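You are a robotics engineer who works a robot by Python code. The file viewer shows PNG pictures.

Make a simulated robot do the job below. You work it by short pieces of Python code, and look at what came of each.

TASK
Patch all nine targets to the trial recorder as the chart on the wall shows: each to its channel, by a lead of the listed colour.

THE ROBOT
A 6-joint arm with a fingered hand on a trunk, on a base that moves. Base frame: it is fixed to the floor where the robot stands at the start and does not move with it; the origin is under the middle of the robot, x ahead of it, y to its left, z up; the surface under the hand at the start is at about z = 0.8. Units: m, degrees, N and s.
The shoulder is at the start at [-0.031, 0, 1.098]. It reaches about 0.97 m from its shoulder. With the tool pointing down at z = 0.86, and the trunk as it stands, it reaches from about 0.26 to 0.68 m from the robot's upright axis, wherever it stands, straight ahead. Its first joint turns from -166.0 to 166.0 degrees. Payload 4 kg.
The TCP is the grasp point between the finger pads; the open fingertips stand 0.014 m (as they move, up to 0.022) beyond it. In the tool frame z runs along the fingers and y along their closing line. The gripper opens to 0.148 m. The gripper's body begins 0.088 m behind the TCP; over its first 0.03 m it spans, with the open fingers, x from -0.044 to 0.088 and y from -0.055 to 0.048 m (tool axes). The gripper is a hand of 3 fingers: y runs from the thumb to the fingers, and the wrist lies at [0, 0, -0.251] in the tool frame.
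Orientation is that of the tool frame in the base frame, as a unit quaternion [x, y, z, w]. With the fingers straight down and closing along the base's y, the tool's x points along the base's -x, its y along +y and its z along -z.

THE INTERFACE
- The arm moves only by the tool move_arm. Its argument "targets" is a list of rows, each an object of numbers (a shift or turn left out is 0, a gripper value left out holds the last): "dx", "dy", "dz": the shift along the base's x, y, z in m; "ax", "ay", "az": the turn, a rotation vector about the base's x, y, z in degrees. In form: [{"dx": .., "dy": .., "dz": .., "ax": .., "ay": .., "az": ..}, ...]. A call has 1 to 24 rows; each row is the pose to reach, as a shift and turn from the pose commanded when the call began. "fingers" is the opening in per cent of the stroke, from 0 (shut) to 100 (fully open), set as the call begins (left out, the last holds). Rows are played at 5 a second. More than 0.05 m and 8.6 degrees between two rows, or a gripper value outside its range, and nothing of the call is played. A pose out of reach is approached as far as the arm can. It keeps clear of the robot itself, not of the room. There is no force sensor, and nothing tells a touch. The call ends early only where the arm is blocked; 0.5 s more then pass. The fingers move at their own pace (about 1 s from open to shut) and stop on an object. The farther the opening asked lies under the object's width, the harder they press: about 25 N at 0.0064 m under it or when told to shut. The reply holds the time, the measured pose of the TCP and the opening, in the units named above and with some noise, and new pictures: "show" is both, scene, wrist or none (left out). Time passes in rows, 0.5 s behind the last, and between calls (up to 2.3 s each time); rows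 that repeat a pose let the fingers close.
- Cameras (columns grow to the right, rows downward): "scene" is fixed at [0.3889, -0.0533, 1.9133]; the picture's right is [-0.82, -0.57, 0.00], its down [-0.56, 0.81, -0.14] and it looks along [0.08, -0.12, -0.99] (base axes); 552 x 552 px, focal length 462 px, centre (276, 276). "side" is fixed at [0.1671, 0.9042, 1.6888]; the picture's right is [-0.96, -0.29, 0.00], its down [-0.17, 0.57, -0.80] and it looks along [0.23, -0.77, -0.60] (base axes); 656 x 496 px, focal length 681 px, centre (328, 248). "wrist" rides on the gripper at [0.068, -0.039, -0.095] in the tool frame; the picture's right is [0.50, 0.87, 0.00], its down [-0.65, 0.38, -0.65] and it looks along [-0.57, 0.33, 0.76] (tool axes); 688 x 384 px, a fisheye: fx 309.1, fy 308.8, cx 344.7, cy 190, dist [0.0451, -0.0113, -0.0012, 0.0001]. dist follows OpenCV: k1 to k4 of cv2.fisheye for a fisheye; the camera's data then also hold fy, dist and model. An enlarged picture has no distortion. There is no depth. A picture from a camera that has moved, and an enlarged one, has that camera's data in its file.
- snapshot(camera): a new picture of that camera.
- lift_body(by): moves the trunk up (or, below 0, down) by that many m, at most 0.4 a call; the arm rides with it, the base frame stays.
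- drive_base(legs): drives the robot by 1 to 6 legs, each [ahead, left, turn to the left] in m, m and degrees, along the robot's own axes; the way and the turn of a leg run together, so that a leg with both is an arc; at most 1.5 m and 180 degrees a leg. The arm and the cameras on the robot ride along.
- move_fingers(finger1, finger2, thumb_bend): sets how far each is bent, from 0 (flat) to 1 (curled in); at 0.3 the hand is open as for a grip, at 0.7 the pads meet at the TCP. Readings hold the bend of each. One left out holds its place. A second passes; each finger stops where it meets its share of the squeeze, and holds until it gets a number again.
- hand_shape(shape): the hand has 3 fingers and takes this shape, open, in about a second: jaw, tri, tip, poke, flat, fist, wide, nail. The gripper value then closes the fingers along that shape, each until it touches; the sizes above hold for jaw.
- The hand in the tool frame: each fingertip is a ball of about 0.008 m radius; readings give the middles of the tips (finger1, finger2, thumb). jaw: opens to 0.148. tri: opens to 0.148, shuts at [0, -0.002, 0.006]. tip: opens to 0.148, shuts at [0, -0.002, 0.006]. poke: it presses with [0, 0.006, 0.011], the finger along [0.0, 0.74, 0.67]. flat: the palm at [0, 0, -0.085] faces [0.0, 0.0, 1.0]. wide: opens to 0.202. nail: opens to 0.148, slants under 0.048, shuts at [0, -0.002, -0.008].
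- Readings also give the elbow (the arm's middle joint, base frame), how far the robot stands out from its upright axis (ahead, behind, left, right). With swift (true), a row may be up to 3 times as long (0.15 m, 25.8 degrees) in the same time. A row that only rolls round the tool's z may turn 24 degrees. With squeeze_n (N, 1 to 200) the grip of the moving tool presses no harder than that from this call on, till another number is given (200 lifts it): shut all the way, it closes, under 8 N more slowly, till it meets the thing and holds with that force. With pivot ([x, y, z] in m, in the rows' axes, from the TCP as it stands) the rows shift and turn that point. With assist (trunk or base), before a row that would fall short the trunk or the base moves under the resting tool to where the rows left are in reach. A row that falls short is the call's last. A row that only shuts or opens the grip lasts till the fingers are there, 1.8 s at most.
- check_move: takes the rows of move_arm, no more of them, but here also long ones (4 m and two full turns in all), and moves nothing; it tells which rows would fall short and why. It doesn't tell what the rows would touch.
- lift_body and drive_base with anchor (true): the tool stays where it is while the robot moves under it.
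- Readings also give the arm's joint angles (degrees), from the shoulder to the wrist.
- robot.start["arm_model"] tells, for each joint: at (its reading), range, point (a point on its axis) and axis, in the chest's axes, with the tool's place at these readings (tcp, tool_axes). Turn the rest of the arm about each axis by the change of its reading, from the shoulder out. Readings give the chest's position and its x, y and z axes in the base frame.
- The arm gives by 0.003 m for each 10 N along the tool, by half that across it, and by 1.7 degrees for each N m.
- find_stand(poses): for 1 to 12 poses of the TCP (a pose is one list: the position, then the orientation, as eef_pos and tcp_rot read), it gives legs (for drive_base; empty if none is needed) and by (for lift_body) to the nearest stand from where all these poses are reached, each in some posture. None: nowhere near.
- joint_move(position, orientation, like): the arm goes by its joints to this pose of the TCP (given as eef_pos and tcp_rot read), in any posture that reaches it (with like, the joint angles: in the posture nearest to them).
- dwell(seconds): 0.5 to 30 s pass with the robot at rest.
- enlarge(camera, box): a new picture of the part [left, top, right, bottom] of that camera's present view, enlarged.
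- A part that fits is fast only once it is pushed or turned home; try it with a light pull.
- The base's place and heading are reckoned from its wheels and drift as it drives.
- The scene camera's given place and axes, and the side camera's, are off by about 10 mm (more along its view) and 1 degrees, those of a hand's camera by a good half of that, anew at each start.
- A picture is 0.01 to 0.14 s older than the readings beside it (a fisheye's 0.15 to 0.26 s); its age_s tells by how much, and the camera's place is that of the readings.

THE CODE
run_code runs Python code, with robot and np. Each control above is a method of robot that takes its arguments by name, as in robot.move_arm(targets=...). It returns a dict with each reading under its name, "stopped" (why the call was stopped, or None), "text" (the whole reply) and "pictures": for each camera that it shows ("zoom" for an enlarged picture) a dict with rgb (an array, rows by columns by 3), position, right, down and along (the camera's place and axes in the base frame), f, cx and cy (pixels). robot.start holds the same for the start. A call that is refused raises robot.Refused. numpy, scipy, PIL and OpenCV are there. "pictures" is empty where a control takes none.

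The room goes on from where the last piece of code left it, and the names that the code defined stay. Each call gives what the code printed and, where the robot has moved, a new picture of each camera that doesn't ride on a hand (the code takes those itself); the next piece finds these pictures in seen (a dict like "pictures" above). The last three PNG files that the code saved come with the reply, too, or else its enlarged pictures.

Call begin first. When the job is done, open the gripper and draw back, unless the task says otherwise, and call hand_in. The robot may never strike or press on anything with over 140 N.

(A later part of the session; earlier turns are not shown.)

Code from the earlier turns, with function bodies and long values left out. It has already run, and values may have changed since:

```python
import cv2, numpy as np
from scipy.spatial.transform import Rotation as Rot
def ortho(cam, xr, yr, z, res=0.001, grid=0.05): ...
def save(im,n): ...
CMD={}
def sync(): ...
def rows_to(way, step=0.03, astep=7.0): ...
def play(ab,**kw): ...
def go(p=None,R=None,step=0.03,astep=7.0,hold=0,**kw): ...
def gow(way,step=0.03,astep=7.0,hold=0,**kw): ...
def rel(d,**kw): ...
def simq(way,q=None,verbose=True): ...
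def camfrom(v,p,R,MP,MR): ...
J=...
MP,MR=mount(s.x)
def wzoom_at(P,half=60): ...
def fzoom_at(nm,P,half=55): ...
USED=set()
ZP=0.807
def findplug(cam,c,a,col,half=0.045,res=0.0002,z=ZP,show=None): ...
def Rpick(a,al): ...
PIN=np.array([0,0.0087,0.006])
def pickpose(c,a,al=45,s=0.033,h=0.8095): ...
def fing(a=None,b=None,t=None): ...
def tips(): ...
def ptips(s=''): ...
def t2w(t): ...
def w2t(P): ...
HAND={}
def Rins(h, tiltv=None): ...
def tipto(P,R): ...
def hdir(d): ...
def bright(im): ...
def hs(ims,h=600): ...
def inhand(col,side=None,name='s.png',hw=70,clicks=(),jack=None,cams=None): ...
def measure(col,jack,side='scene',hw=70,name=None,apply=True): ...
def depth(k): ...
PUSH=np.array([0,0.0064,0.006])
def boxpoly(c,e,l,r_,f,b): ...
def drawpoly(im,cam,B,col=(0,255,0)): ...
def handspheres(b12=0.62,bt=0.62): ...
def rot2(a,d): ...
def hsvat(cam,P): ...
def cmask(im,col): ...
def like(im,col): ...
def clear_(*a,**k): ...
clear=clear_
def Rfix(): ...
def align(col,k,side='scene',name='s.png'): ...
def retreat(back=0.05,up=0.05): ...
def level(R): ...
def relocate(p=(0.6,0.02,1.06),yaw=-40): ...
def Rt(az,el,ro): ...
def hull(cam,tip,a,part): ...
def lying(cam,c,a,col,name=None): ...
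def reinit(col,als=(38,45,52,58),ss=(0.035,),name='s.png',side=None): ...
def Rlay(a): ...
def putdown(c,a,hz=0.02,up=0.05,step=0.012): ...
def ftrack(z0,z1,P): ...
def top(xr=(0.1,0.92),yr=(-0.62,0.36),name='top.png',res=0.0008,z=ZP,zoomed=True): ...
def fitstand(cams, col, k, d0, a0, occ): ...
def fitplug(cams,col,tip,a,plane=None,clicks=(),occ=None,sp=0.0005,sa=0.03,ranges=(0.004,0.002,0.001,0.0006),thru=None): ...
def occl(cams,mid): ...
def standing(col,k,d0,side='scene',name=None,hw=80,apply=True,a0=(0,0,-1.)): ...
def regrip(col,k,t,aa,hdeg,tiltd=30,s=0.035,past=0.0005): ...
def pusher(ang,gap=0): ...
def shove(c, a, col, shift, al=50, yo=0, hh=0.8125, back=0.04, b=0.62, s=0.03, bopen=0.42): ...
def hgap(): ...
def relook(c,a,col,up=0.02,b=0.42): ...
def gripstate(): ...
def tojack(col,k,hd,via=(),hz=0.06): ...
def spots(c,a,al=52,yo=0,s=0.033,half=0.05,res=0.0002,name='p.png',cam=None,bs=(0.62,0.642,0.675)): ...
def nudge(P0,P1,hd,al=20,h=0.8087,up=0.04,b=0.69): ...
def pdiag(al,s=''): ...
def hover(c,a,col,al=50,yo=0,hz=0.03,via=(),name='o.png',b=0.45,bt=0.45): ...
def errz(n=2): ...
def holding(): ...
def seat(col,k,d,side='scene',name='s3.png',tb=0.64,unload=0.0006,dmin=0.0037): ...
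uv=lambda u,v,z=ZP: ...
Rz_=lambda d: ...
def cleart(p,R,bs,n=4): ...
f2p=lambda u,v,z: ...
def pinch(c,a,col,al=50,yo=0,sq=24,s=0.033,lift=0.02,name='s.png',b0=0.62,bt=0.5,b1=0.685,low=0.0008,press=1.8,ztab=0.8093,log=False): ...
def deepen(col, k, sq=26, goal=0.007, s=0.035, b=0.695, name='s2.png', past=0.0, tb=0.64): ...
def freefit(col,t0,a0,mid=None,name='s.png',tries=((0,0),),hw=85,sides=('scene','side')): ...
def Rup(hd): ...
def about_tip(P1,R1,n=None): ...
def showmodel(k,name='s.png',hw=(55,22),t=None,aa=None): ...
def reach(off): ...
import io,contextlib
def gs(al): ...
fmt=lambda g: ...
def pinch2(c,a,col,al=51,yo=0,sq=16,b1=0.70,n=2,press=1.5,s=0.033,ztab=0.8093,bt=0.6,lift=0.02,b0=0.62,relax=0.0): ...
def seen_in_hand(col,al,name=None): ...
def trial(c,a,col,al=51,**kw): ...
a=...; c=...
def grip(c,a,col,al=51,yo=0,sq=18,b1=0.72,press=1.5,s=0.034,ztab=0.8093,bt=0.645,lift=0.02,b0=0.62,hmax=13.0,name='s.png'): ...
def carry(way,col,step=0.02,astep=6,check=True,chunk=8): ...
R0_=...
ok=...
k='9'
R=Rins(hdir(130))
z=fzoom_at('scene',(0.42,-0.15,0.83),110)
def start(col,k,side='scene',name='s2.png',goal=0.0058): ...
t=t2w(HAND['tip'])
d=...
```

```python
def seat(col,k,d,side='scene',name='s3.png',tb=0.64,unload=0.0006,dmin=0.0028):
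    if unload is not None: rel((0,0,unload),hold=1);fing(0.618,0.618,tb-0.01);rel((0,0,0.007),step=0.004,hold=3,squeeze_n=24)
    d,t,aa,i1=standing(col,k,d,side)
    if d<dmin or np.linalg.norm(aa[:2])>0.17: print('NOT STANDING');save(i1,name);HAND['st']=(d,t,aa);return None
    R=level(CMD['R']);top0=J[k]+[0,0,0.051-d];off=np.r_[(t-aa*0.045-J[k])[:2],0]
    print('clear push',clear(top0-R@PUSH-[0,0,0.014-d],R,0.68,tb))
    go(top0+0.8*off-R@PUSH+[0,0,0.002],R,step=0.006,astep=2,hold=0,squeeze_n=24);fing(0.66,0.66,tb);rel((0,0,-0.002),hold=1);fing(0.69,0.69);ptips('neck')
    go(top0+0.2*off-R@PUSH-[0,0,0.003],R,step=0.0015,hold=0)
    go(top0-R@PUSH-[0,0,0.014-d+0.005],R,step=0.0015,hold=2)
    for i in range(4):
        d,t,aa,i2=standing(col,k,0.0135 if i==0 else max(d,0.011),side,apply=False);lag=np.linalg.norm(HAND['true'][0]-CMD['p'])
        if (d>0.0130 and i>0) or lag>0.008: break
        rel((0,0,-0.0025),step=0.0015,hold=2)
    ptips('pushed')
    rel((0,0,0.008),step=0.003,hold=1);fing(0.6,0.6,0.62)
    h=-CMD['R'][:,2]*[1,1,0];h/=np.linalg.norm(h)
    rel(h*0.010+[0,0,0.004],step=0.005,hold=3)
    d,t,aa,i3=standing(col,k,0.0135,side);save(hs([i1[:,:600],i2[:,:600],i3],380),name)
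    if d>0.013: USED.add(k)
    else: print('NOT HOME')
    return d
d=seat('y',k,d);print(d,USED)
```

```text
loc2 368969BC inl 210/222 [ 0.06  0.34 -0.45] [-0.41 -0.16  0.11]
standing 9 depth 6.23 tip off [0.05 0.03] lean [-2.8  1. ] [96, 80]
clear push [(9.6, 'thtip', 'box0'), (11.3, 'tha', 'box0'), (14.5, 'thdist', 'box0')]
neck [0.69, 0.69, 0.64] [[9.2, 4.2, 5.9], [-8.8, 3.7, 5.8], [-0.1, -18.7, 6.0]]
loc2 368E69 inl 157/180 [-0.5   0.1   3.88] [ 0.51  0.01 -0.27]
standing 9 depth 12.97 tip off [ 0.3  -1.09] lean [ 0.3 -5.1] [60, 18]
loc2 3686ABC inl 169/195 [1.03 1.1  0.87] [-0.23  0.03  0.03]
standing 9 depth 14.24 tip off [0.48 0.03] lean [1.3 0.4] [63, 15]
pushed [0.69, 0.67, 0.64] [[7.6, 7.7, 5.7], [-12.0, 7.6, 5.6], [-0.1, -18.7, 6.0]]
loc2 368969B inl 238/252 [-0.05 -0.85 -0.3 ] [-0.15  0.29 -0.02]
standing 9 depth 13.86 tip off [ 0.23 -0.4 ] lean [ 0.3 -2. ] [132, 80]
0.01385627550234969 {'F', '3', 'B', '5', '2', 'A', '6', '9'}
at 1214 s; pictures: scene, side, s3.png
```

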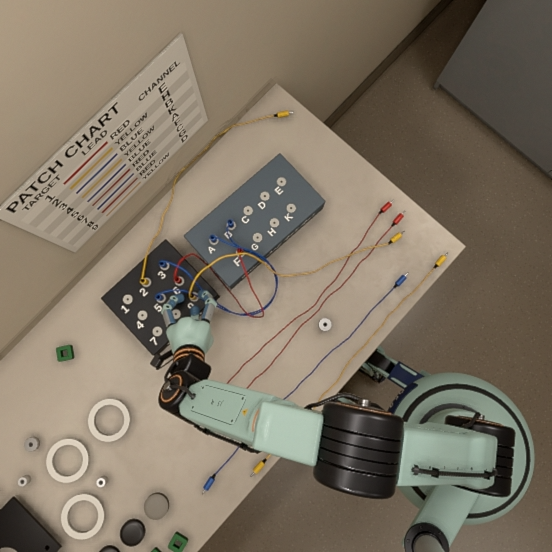

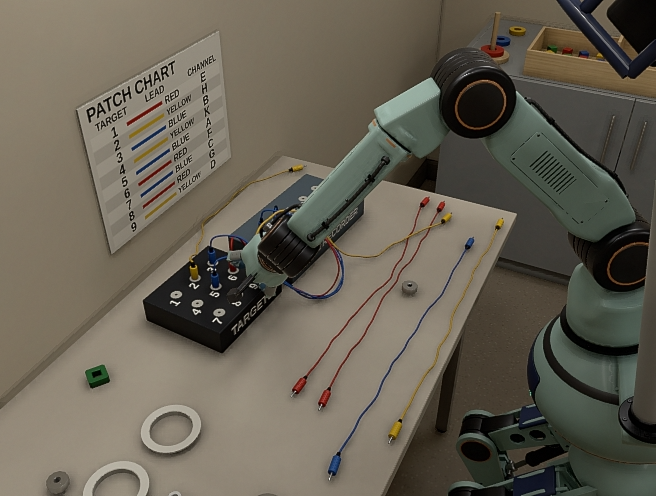

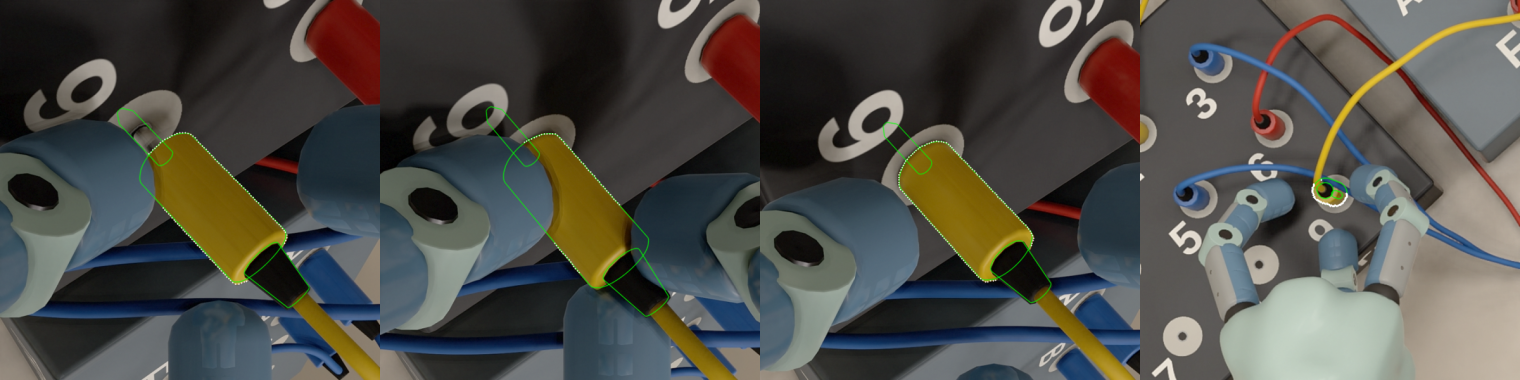

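```python
retreat(0.07,0.05);sync()
c=np.array([0.435,0.168,ZP]);a=hdir(83)
c,a=hover(c,a,'r',al=51,yo=0,hz=0.04,via=[((0.48,0.12,1.0),Rpick(hdir(105),0))],b=0.45)
ok=grip(c,a,'r')
```

```text
simq worst 0.0 end [ -6.  32. 116.  85.  48.  27.] min [-30.  16.  84. -54.  47.  27.] max [ -6.  32. 117.  85.  68. 116.]
clear way (83.3, 'f1mid', 'box0') down [(80.5, 'cam', 'box0'), (98.1, 'f1mid', 'box0'), (102.5, 'f1c', 'box0')]
plug [0.435  0.1622 0.807 ] dir 79.0 area 436
  fit [0.4352 0.1605 0.8078] dir 79.1 pitch -0.2 [141]
  down1.5  x 16.2 -16.3 u -0.9 -0.8 f -0.6 -1.4 hg 16.3
  sq       x 13.1 -12.3 u  0.9  0.7 f  1.9  2.1 hg 12.7
  up       x 12.8 -12.6 u  0.0  0.4 f  2.8  2.8 hg 12.7
   inhand tip [  0.3 -13.4  35.6] alpha 51.2 skew -0.2 s 34.1 beyond 1.6 halfgap 12.7 n [81]
at 1231 s; pictures: scene, side, o.png, s.png
```

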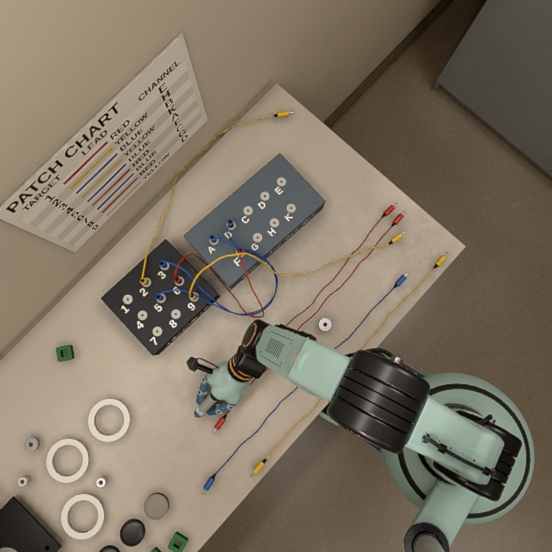

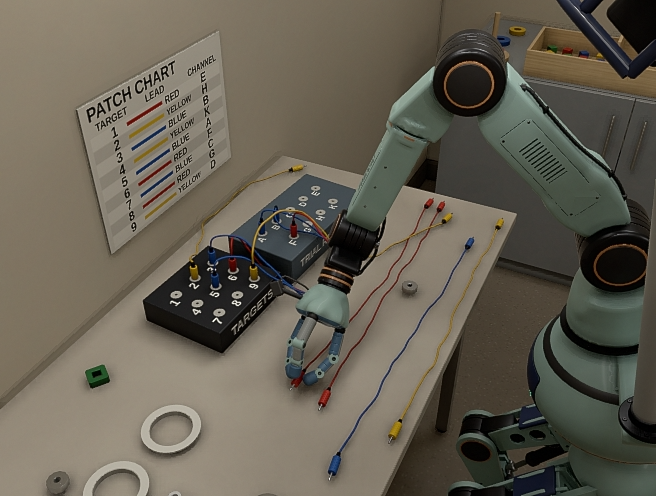

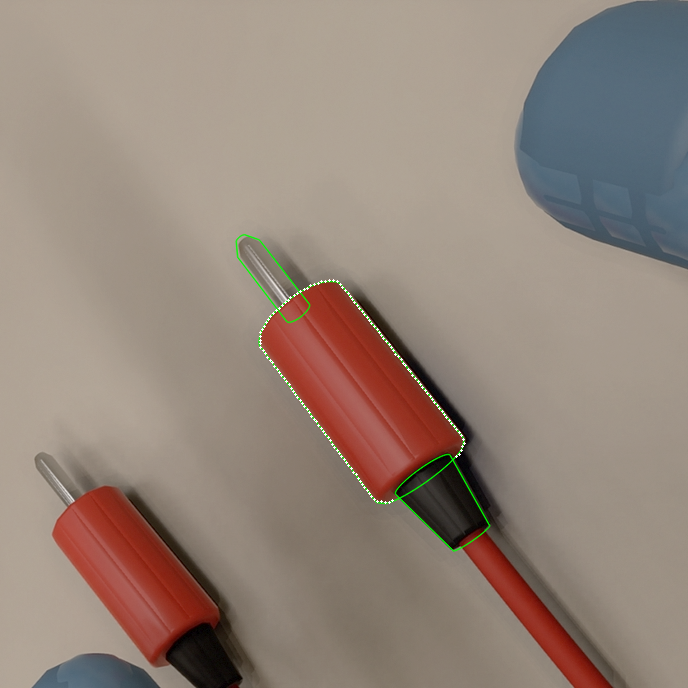

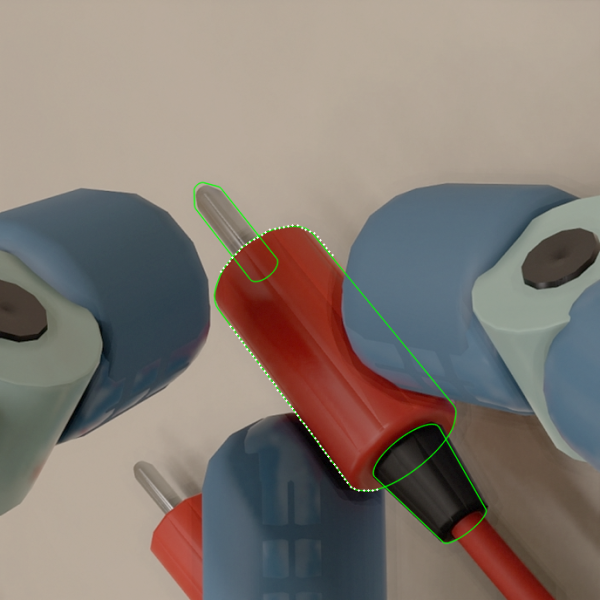

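```python
def quiet(f,*a,keep=('inhand','tip-jack','standing','MISSED','NOT','thumb','clear','changed','LOST','!!','STOP'),last=None,**k):
    o=io.StringIO()
    try:
        with contextlib.redirect_stdout(o): r=f(*a,**k)
    finally:
        L=[l for l in o.getvalue().splitlines() if any(x in l for x in keep)]
        print('\n'.join(L[-last:] if last else L))
    return r
def insert(col,k):
    im=quiet(measure,col,k,last=2)
    im=quiet(align,col,k,name=None,last=3)
    for i in range(2):
        t=t2w(HAND['tip'])
        if np.linalg.norm((t-J[k])[:2])<0.0008 and np.linalg.norm((CMD['R']@HAND['a'])[:2])<0.03: break
        R=Rfix();go(tipto(J[k]+[0,0,0.0025],R),R,step=0.006,astep=3,hold=3);im=quiet(measure,col,k)
    t=t2w(HAND['tip'])
    if np.linalg.norm((t-J[k])[:2])>0.001 or HAND['npts'][0]<35: print('ALIGN DOUBTFUL');save(im,'s.png');return None
    d=quiet(start,col,k,name='s3.png',last=4)
    if d is None or d<0.003: save(im,'s.png');return None
    return quiet(seat,col,k,d,name='s3.png')
k='8';R=Rins(hdir(130));p0=CMD['p'].copy()
carry([(p0+[0,-0.01,0.08],CMD['R']),((0.49,0.11,0.97),Rpick(hdir(100),10)),(tipto(J[k]+0.04*hdir(125)+[0,0,0.06],R),R),(tipto(J[k]+[0,0,0.02],R),R)],'r')
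d=insert('r',k);print(d,USED)
```

```text
simq worst 0.0 end [-24.  32.  87. -55.  54. 109.] min [-29.  16.  84. -55.  47.  33.] max [ -4.  32. 120.  84.  62. 109.]
min clear (31.2, 'thtip', 'box0')
  changed x 11.0 -10.3 u  1.8  1.3 f  2.5  2.4 hg 10.7
LOST [0.67, 0.67, 0.64] [[11.0, 5.7, 6.7], [-10.3, 6.1, 7.0], [0.0, -18.3, 5.6]]
Traceback (most recent call last):
  File "code160", line 22, in <module>
    carry([(p0+[0,-0.01,0.08],CMD['R']),((0.49,0.11,0.97),Rpick(hdir(100),10)),(tipto(J[k]+0.04*hdir(125)+[0,0,0.06],R),R),(tipto(J[k]+[0,0,0.02],R),R)],'r')
    ~~~~~^^^^^^^^^^^^^^^^^^^^^^^^^^^^^^^^^^^^^^^^^^^^^^^^^^^^^^^^^^^^^^^^^^^^^^^^^^^^^^^^^^^^^^^^^^^^^^^^^^^^^^^^^^^^^^^^^^^^^^^^^^^^^^^^^^^^^^^^^^^^^^^^^^^^
  File "code155", line 27, in carry
    if check and not holding(): ptips('LOST');raise RuntimeError('lost the plug')
                                              ^^^^^^^^^^^^^^^^^^^^^^^^^^^^^^^^^^^
RuntimeError: lost the plug
at 1236 s; pictures: scene, side
```

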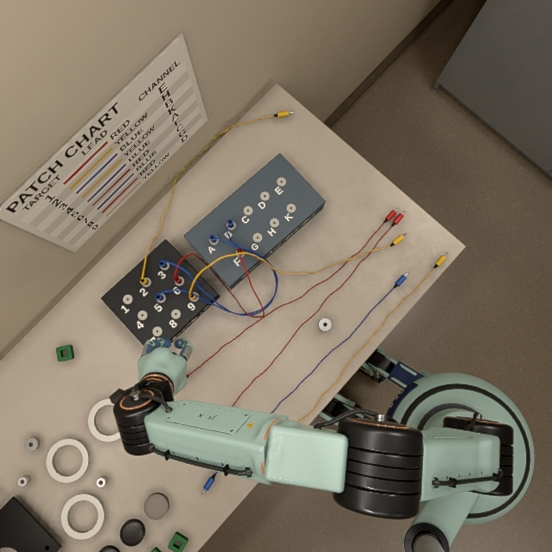

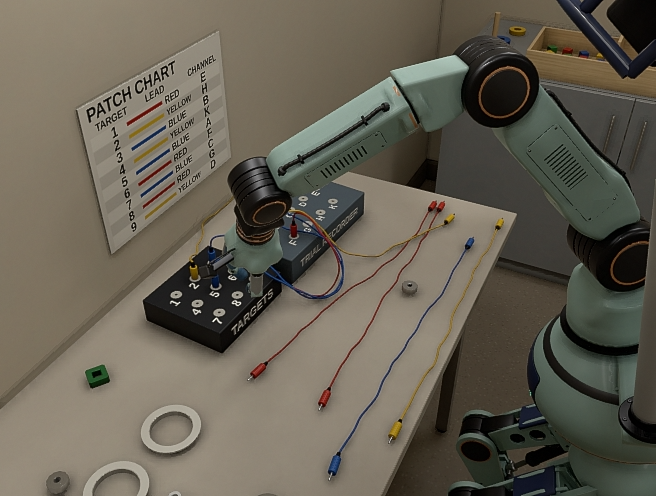

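```python
gow([((0.45,0.12,1.05),Rpick(hdir(110),0)),((0.35,0.05,1.1),Rpick(hdir(100),30))],hold=2);sync()
cam=top((0.35,0.7),(0.0,0.36),res=0.0005)
c,a=findplug(cam,(0.51,0.16),hdir(65),'r')
```

```text
plug [0.5147 0.1472 0.807 ] dir 71.1 area 378
at 1238 s; pictures: scene, side, top.png
```

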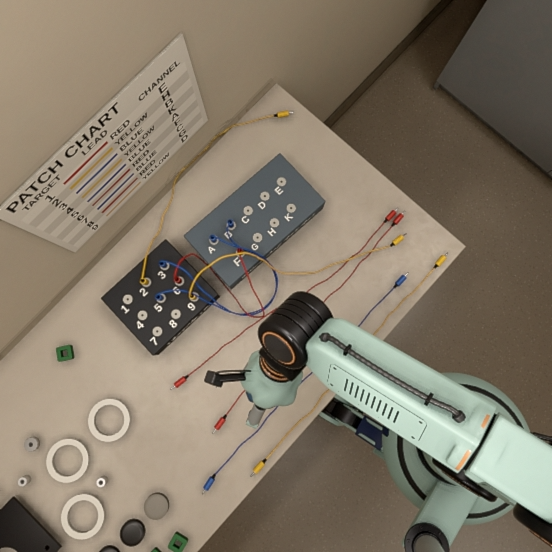

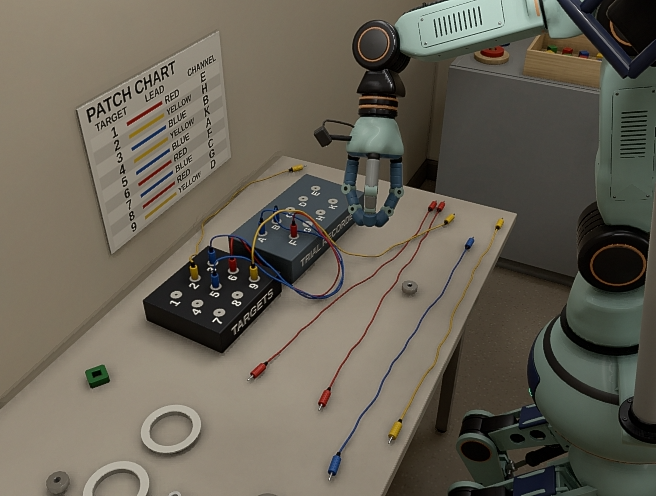

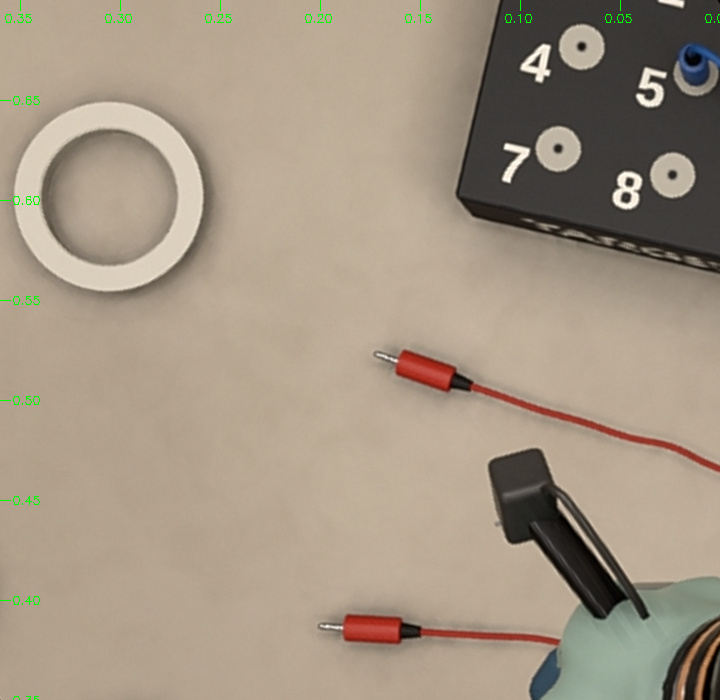

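```python
def gstat(col):
    with contextlib.redirect_stdout(io.StringIO()): inhand(col,name=None)
    T=tips();pc=(T[0]+T[1])/2;A=HAND['a'];d=pc-HAND['tip'];n=np.array([0,A[2],-A[1]]);n/=np.linalg.norm(n)
    return dict(al=np.degrees(np.arctan2(A[2],-A[1])),sk=np.degrees(np.arcsin(A[0])),s=-d@A*1000,be=-d@n*1000,n=HAND['npts'][0])
def carry2(way,col,step=0.015,astep=5,chunk=4,bemax=5.5,verbose=True):
    wv,qs=simq(way,verbose=False)
    cl=[clear(p,R,0.66,0.645,n=1)[0] for p,R in rows_to(way,0.03,8)];print('min clear',min(cl))
    if wv>1: raise RuntimeError('unreachable')
    ab=rows_to(way,step,astep)
    for i in range(0,len(ab),chunk):
        play(ab[i:i+chunk]+[ab[min(i+chunk,len(ab))-1]]);g=gstat(col)
        if verbose: print('  ',CMD['p'].round(2),'al %.0f sk %.0f s %.1f be %.1f n %d'%(g['al'],g['sk'],g['s'],g['be'],g['n']),fmt(gs(50)))
        if g['n']<25 or not holding(): raise RuntimeError('lost the plug')
        if g['be']>bemax: print('SLIPPING');return False
    return True
c,a=hover(c,a,'r',al=51,yo=0,hz=0.04,b=0.5,name=None)
ok=grip(c,a,'r',sq=23,b1=0.74,name=None)
if ok:
    k='8';R=Rins(hdir(130));p0=CMD['p'].copy()
    ok=carry2([(p0+[0,-0.02,0.08],CMD['R']),((0.53,0.08,0.96),Rpick(hdir(100),10)),(tipto(J[k]+0.04*hdir(125)+[0,0,0.06],R),R),(tipto(J[k]+[0,0,0.02],R),R)],'r',chunk=3)
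```

```text
simq worst 0.0 end [ -4.  35. 108.  90.  45.  34.] min [ -4.  -3. 108.  35.  45.  34.] max [ -1.  35. 112.  90.  70.  70.]
clear way (18.9, 'f1mid', 'box0') down [(27.0, 'f1mid', 'box0'), (33.4, 'f1c', 'box0'), (35.9, 'f1b', 'box0')]
plug [0.5141 0.151  0.807 ] dir 71.3 area 440
  fit [0.5141 0.1484 0.8085] dir 71.4 pitch 0.1 [141]
  down1.2  x 16.2 -17.2 u -0.4  0.4 f  0.0 -0.2 hg 16.7
  sq       x 13.0 -12.5 u  1.6  1.2 f  2.0  1.6 hg 12.8
  up       x 13.0 -12.5 u  1.6  1.2 f  2.0  1.6 hg 12.8
   inhand tip [  0.6 -14.1  33.5] alpha 49.9 skew 0.2 s 33.9 beyond 1.6 halfgap 12.8 n [83]
min clear (29.5, 'thtip', 'box0')
   [0.51 0.13 0.88] al 50 sk -0 s 34.0 be 1.7 n 82 x 13.0 -12.5 u  1.6  1.1 f  2.0  1.6 hg 12.8
   [0.51 0.12 0.92] al 49 sk 0 s 33.9 be 1.7 n 82 x 13.0 -12.5 u  1.6  1.1 f  2.0  1.6 hg 12.8
   [0.52 0.11 0.93] al 48 sk 0 s 33.9 be 1.7 n 81 x 13.0 -12.5 u  1.6  1.1 f  2.0  1.6 hg 12.8
   [0.52 0.1  0.94] al 47 sk 0 s 33.9 be 1.6 n 80 x 13.0 -12.5 u  1.6  1.1 f  2.0  1.6 hg 12.8
   [0.53 0.08 0.96] al 46 sk 1 s 33.9 be 1.4 n 80 x 13.0 -12.5 u  1.6  1.1 f  2.0  1.6 hg 12.8
   [0.54 0.08 0.96] al 44 sk 2 s 34.4 be 1.9 n 81 x 11.6 -12.5 u  1.9  1.1 f  1.2  1.6 hg 12.1
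   [0.55 0.07 0.96] al 43 sk 2 s 34.4 be 1.9 n 82 x 11.6 -12.5 u  1.9  1.1 f  1.2  1.6 hg 12.1
   [0.56 0.07 0.95] al 44 sk 2 s 34.4 be 2.0 n 79 x 11.6 -12.5 u  1.9  1.1 f  1.2  1.6 hg 12.1
   [0.57 0.06 0.95] al 45 sk 2 s 34.5 be 2.1 n 81 x 11.6 -12.5 u  1.9  1.1 f  1.2  1.6 hg 12.1
   [0.58 0.05 0.93] al 45 sk 2 s 34.5 be 2.1 n 79 x 11.6 -12.5 u  1.9  1.1 f  1.2  1.6 hg 12.1
   [0.6  0.03 0.91] al 44 sk 2 s 34.4 be 2.1 n 81 x 11.6 -12.5 u  1.9  1.1 f  1.2  1.6 hg 12.1
at 1268 s; pictures: scene, side, 1805_zoom.png, 1807_zoom.png, 1809_zoom.png
```

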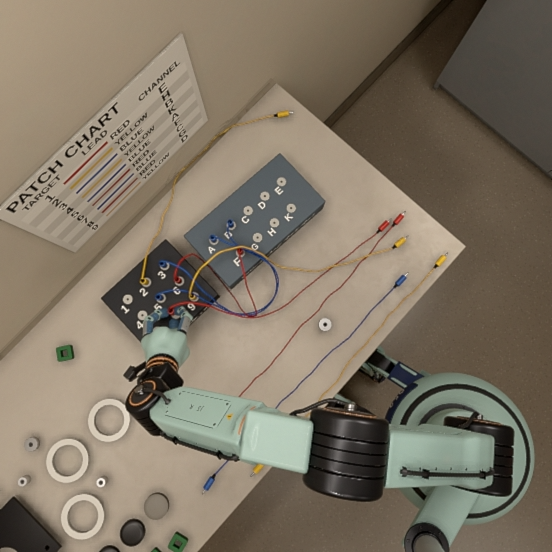

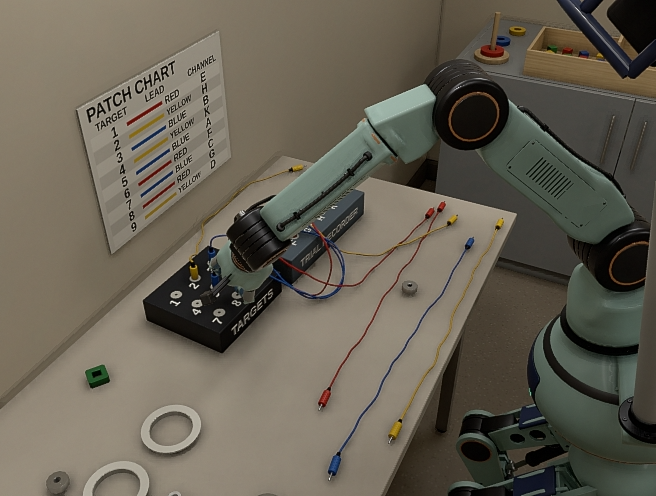

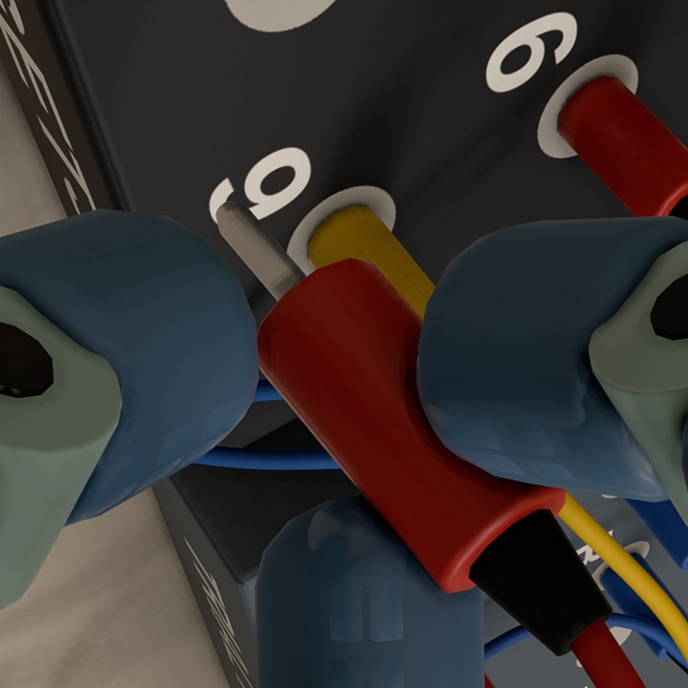

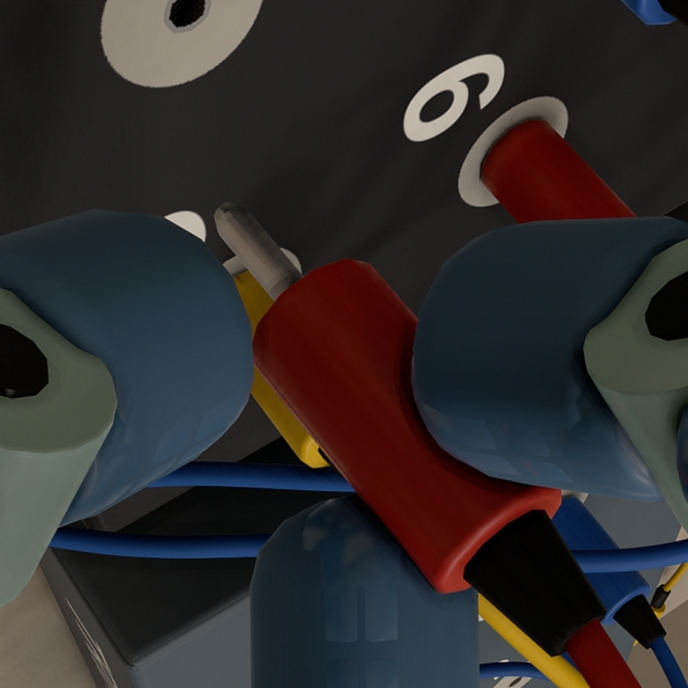

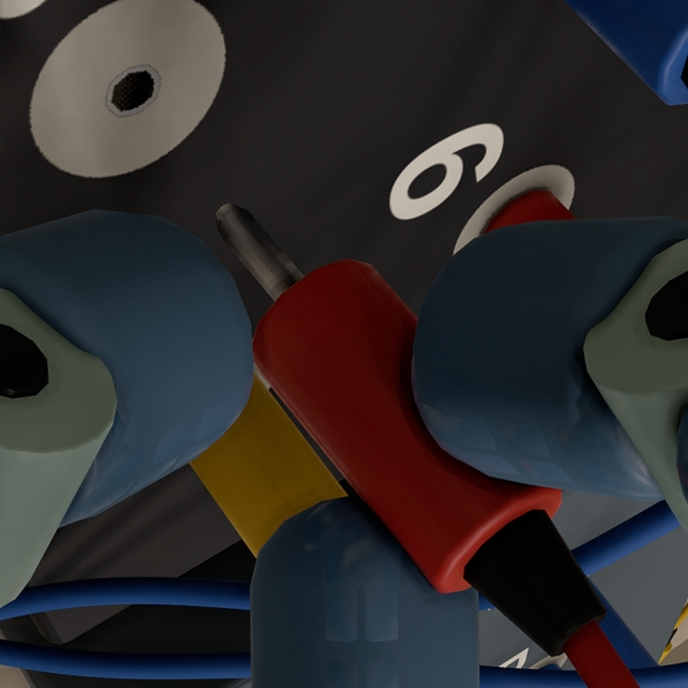

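```python
d=insert('r','8');print(d,USED)
```

```text
inhand tip [  0.6 -15.8  33. ] alpha 45.6 skew 1.2 s 35.0 beyond 2.7 halfgap 12.1 n [69, 27]
  tip-jack [-0.37 -0.43 17.31] lean [-1.6  4. ]
inhand tip [  0.6 -16.1  33.1] alpha 44.6 skew 1.8 s 35.1 beyond 3.3 halfgap 12.1 n [70, 25]
  tip-jack [-0.23 -0.09  2.17] lean [-0.3 -0.2]
clear [(4.2, 'thtip', 'box0'), (5.7, 'tha', 'box0'), (8.6, 'thdist', 'box0'), (10.6, 'thb', 'box0')]
  tip-jack [ 0.31  0.15 -3.81] lean [ 0.3 -0.4]
inhand tip [  1.1 -14.7  32.4] alpha 45.1 skew 1.6 s 34.4 beyond 3.2 halfgap 12.7 n [77, 80]
  tip-jack [ 0.3  -0.13 -4.47] lean [-0.1 -0.8]
thumb low
standing 8 depth 4.46 tip off [ 0.27 -0.03] lean [ 0.3 -0.5] [85, 113]
clear push [(9.9, 'thtip', 'box0'), (11.8, 'tha', 'box0'), (15.3, 'thdist', 'box0')]
standing 8 depth 12.88 tip off [ 0.57 -0.57] lean [ 1.9 -2.6] [56, 19]
standing 8 depth 13.69 tip off [ 0.39 -0.33] lean [-0.4 -1.8] [54, 19]
standing 8 depth 13.85 tip off [0.18 0.02] lean [0.2 0. ] [88, 100]
0.01384900058963201 {'F', '3', 'B', '5', '2', 'A', '6', '8', '9'}
at 1291 s; pictures: scene, side, s3.png
```

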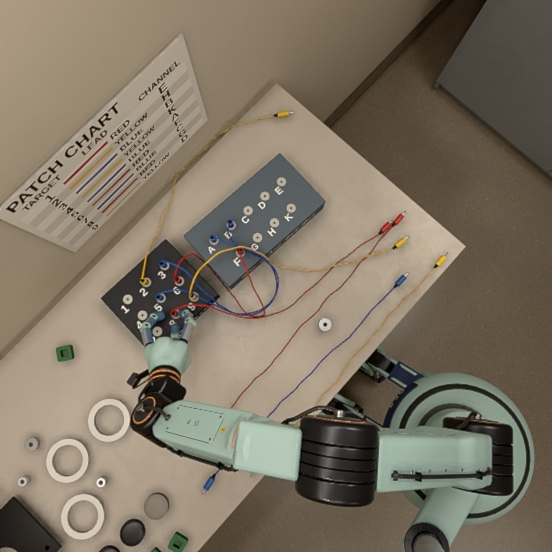

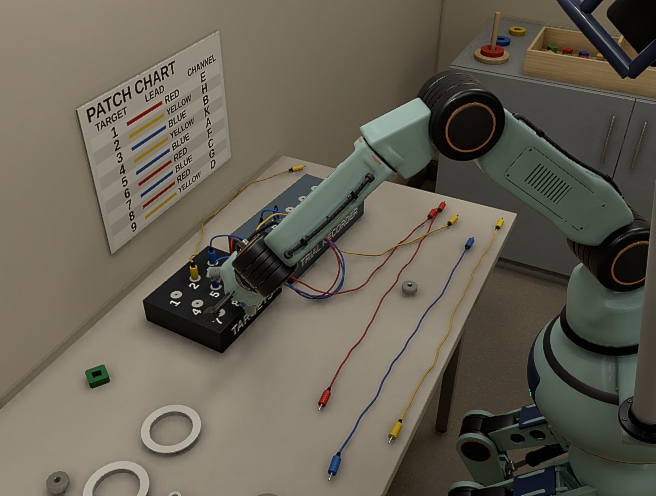

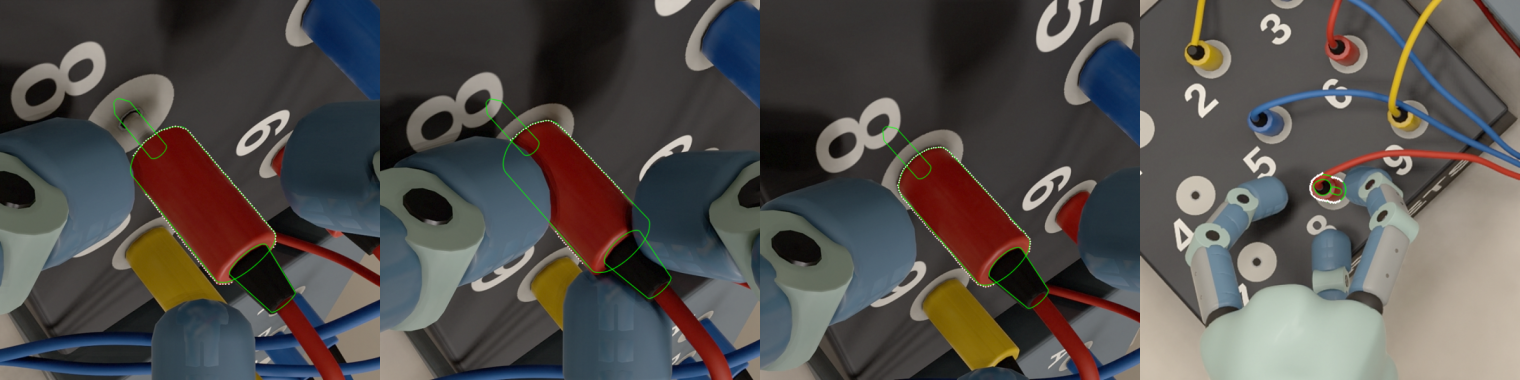

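```python
retreat(0.07,0.06);gow([((0.42,0.2,1.05),Rpick(hdir(115),0))],hold=2);sync()
cam=top((0.15,0.72),(-0.56,0.12),res=0.0006)
```

```text
at 1295 s; pictures: scene, side, top.png
```

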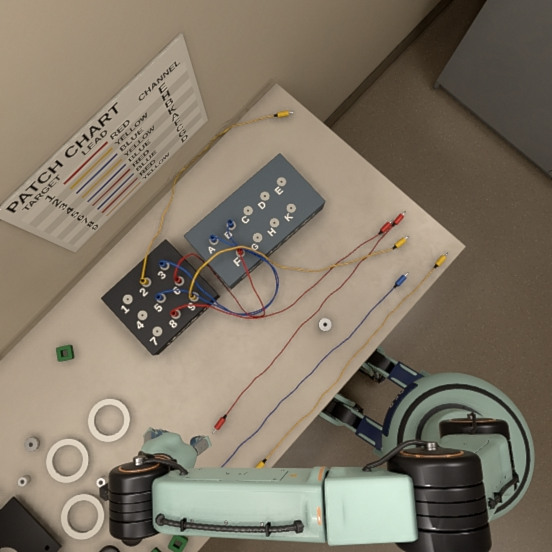

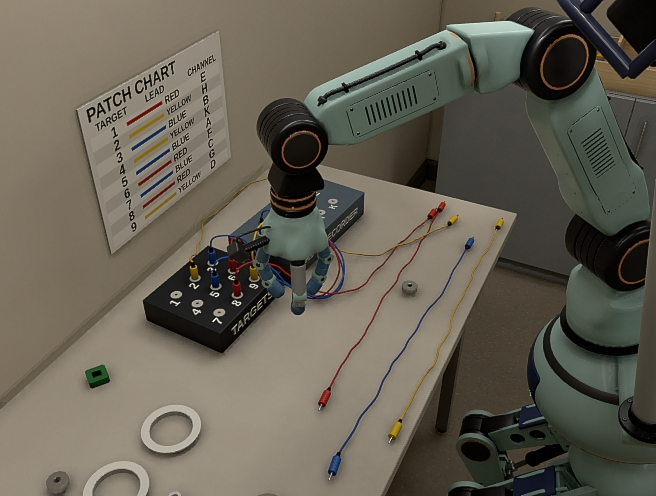

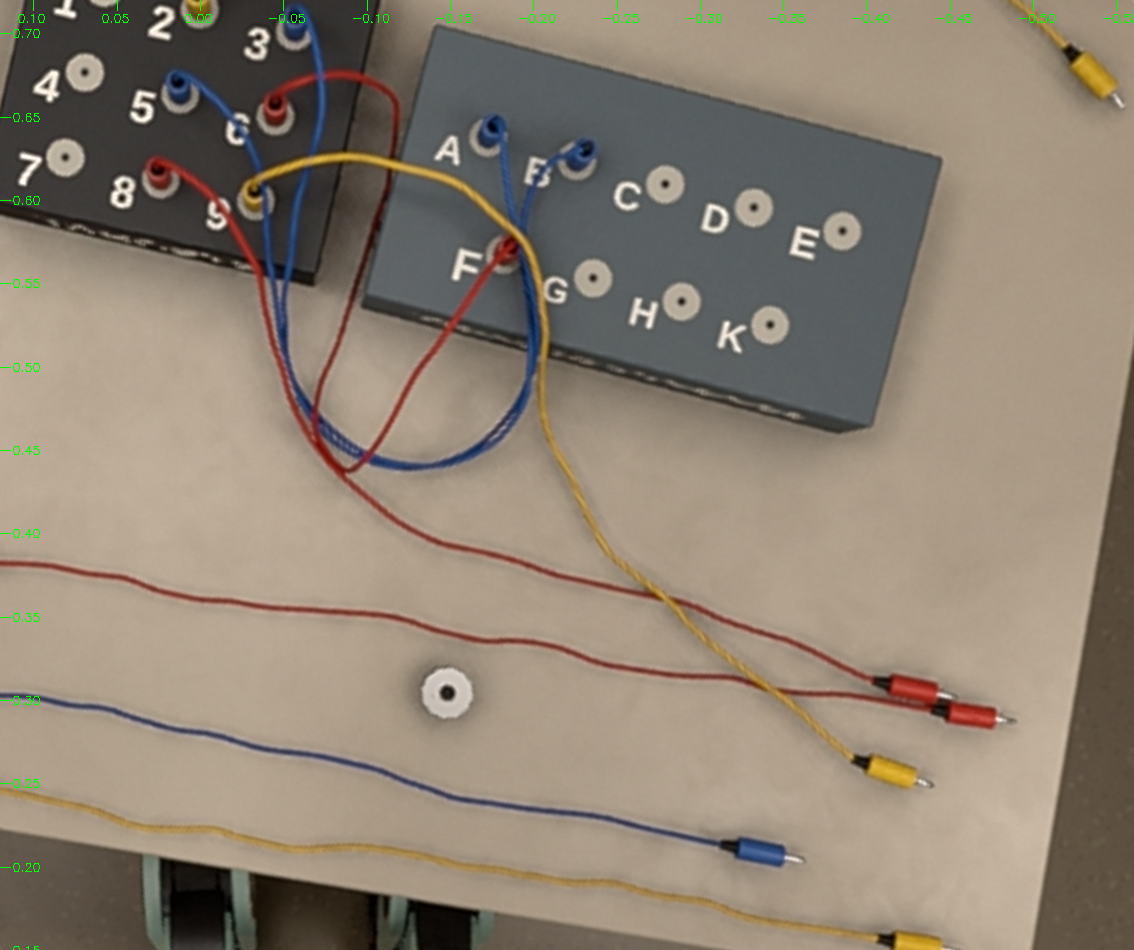

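```python
c,a=findplug(cam,(0.307,-0.426),hdir(-100),'r',half=0.025)
c=np.array([0.307,-0.427,ZP]);a=hdir(-101)
fing(0.45,0.45,0.5)
p,R=pickpose(c,a,al=51,s=0.035,h=0.808)
way=[((0.42,0.0,1.1),Rpick(hdir(165),0)),((0.38,-0.3,1.05),Rpick(hdir(-125),15)),(p+[0,0,0.08],R),(p+[0,0,0.04],R)];simq(way);gow(way,hold=4)
z=wzoom_at(c,85);t,aa,ims=fitplug([z],'r',c+a*0.028,a,plane=(np.array([0,0,ZP]),np.array([0,0,1.])),sp=0.001,sa=0.03,ranges=(0.004,0.002,0.001,0.0007))
c=t-aa*0.028;a=aa;print(c,np.degrees(np.arctan2(a[1],a[0])),HAND['npts'])
save(hs([ims[0],spots(c,a,51,0,half=0.06,res=0.0003,name=None)],450),'o.png')
```

```text
plug [ 0.3044 -0.4272  0.807 ] dir -101.3 area 536
simq worst 0.0 end [ 22.  24. 125. -81.  47. -28.] min [-32.   1.  86. -81.  47. -74.] max [ 23.  24. 125.  -2.  78.  90.]
[ 0.3076 -0.4241  0.8082] -101.65987553872712 [139]
at 1304 s; pictures: scene, side, o.png
```

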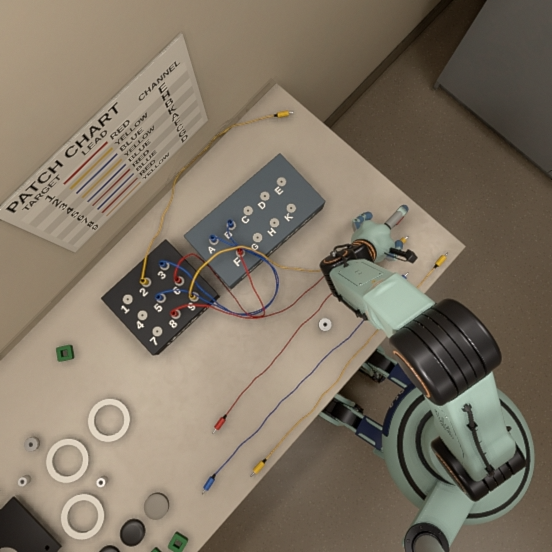

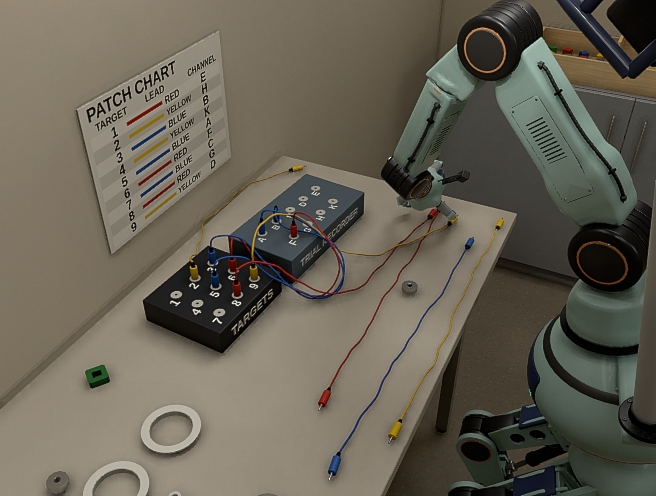

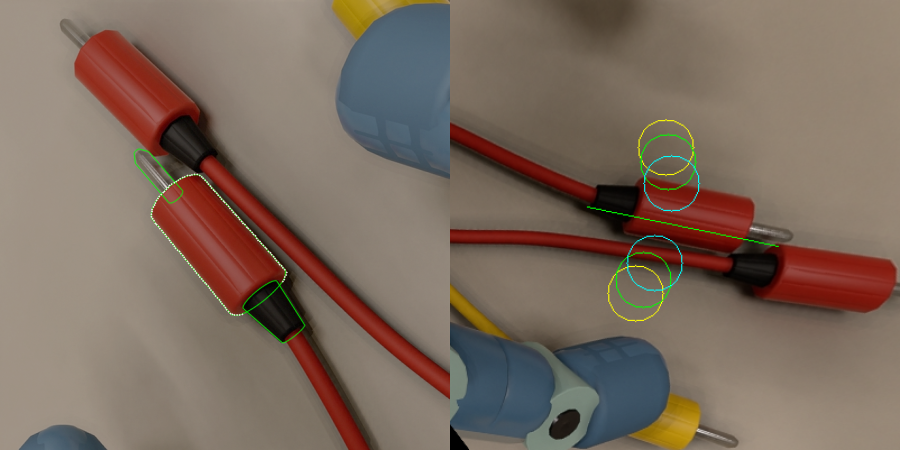

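```python
c,a=shove(c,a,'r',0.034*hdir(-8),al=51,s=0.037,hh=0.8168)
save(hs([spots(c,a,51,0,half=0.06,res=0.0003,name=None)],400),'o.png')
```

```text
clear [(83.4, 'f2mid', 'box1'), (87.9, 'f2c', 'box1'), (92.1, 'f2d', 'box1')] [(49.5, 'f2mid', 'box1')]
plug [ 0.3386 -0.4372  0.807 ] dir -95.6 area 425
  fit [ 0.338  -0.4338  0.809 ] dir -95.3 pitch 0.2 [137]
at 1313 s; pictures: scene, side, o.png
```

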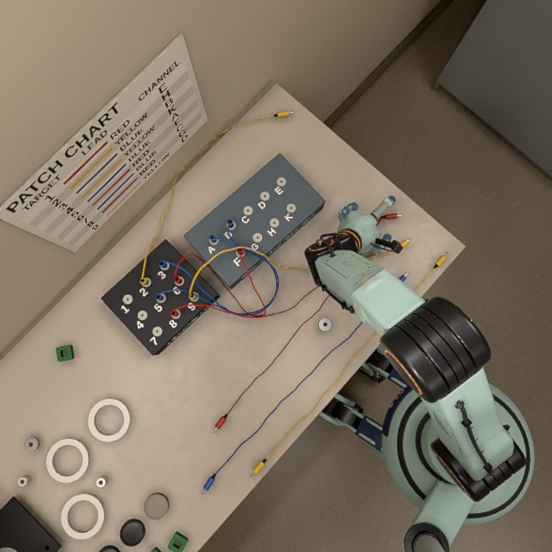

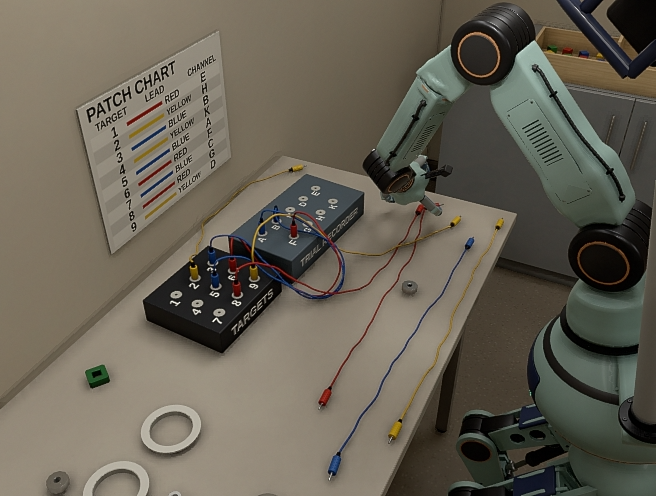

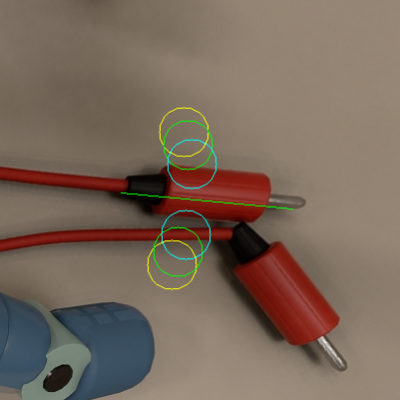

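```python
def rake_R(hd=-146,tilt_=12):
    Rb=Rpick(hdir(hd),0);rad=Rb@np.array([-0.866,0.5,0]);return Rot.from_rotvec(np.cross([0,0,1.],rad)*np.radians(tilt_)).as_matrix()@Rb
def wtop(c,half=0.09,res=0.0003,z=0.802,name='p.png',marks=()):
    cam=camfrom(wzoom_at(np.r_[c[:2],z],170),CMD['p'],CMD['R'],MP,MR)
    im=ortho(cam,(c[0]-half,c[0]+half),(c[1]-half,c[1]+half),z,res,0.02)
    if name: save(im,name)
    return cam
rel((0,0,0.03));fing(0.62,0.33,0.62);F2=np.array([-0.0648,0.0375,0.006]);Rr=rake_R()
f2w=lambda x,y,z:np.array([x,y,z])-Rr@F2
way=[(f2w(0.36,-0.40,0.90),Rr),(f2w(0.36,-0.40,0.87),Rr)];simq(way);gow(way,hold=3)
wtop(np.array([0.32,-0.41]));
```

```text
simq worst 0.0 end [ 42.  20. 106.   4.  58. -79.] min [ 23.  17. 105. -59.  49. -79.] max [ 43.  20. 115.   4.  62. -48.]
at 1318 s; pictures: scene, side, p.png
```

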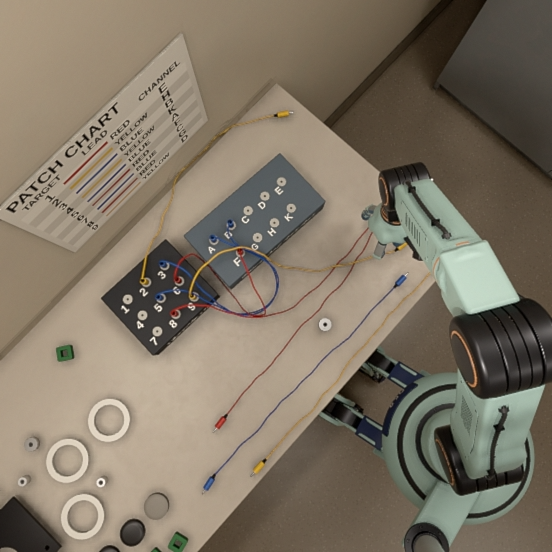

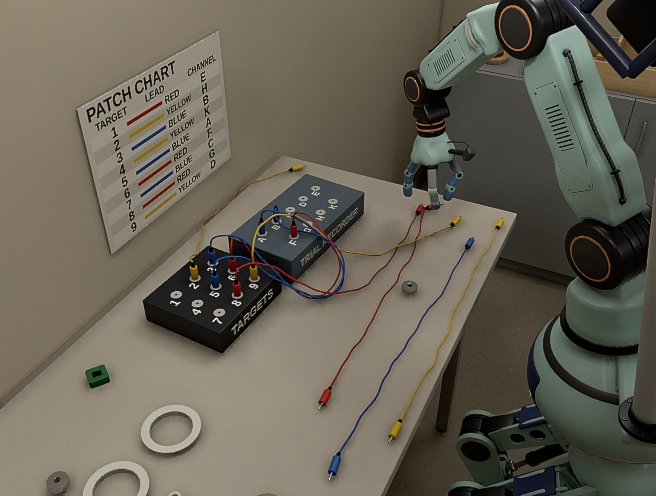

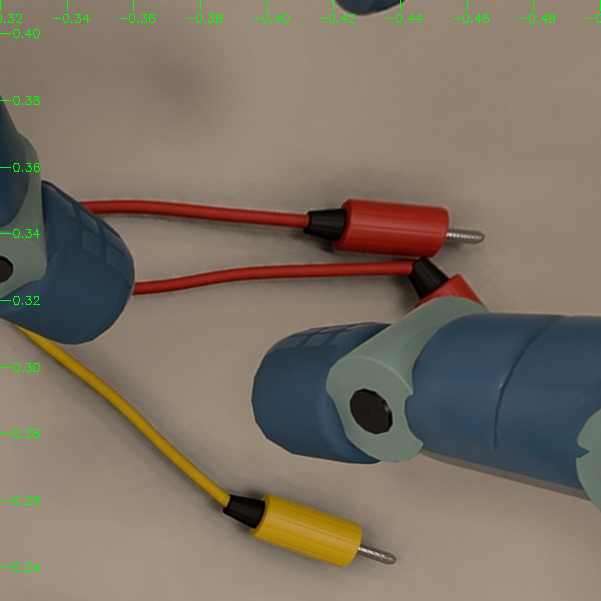

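```python
def rake(path,zz=0.8088,up=0.05):
    gow([(f2w(*path[0],zz+0.012),Rr)],step=0.015);gow([(f2w(*q_,zz),Rr) for q_ in path],step=0.005,hold=1)
    d_=np.array(path[-2])-np.array(path[-1]);d_=d_/np.linalg.norm(d_)*0.003
    rel((d_[0],d_[1],0.003));rel((0,0,up),step=0.015,hold=0)
rake([(0.336,-0.368),(0.319,-0.385),(0.316,-0.415),(0.306,-0.428)])
c,a=hover(c,a,'r',al=51,hz=0.04,b=0.45,name=None)
save(hs([spots(c,a,51,0,half=0.06,res=0.0003,name=None)],400),'o.png')
```

```text
simq worst 0.0 end [ 22.  31. 121. -90.  45. -23.] min [ 22.  17. 111. -90.  42. -82.] max [ 45.  31. 122.  -4.  51. -23.]
clear way (43.1, 'f2mid', 'box1') down [(57.6, 'f2mid', 'box1'), (62.7, 'f2c', 'box1'), (67.7, 'f2d', 'box1')]
plug [ 0.3387 -0.4349  0.807 ] dir -95.5 area 436
  fit [ 0.3383 -0.4327  0.808 ] dir -95.2 pitch 0.2 [138]
at 1330 s; pictures: scene, side, o.png
```

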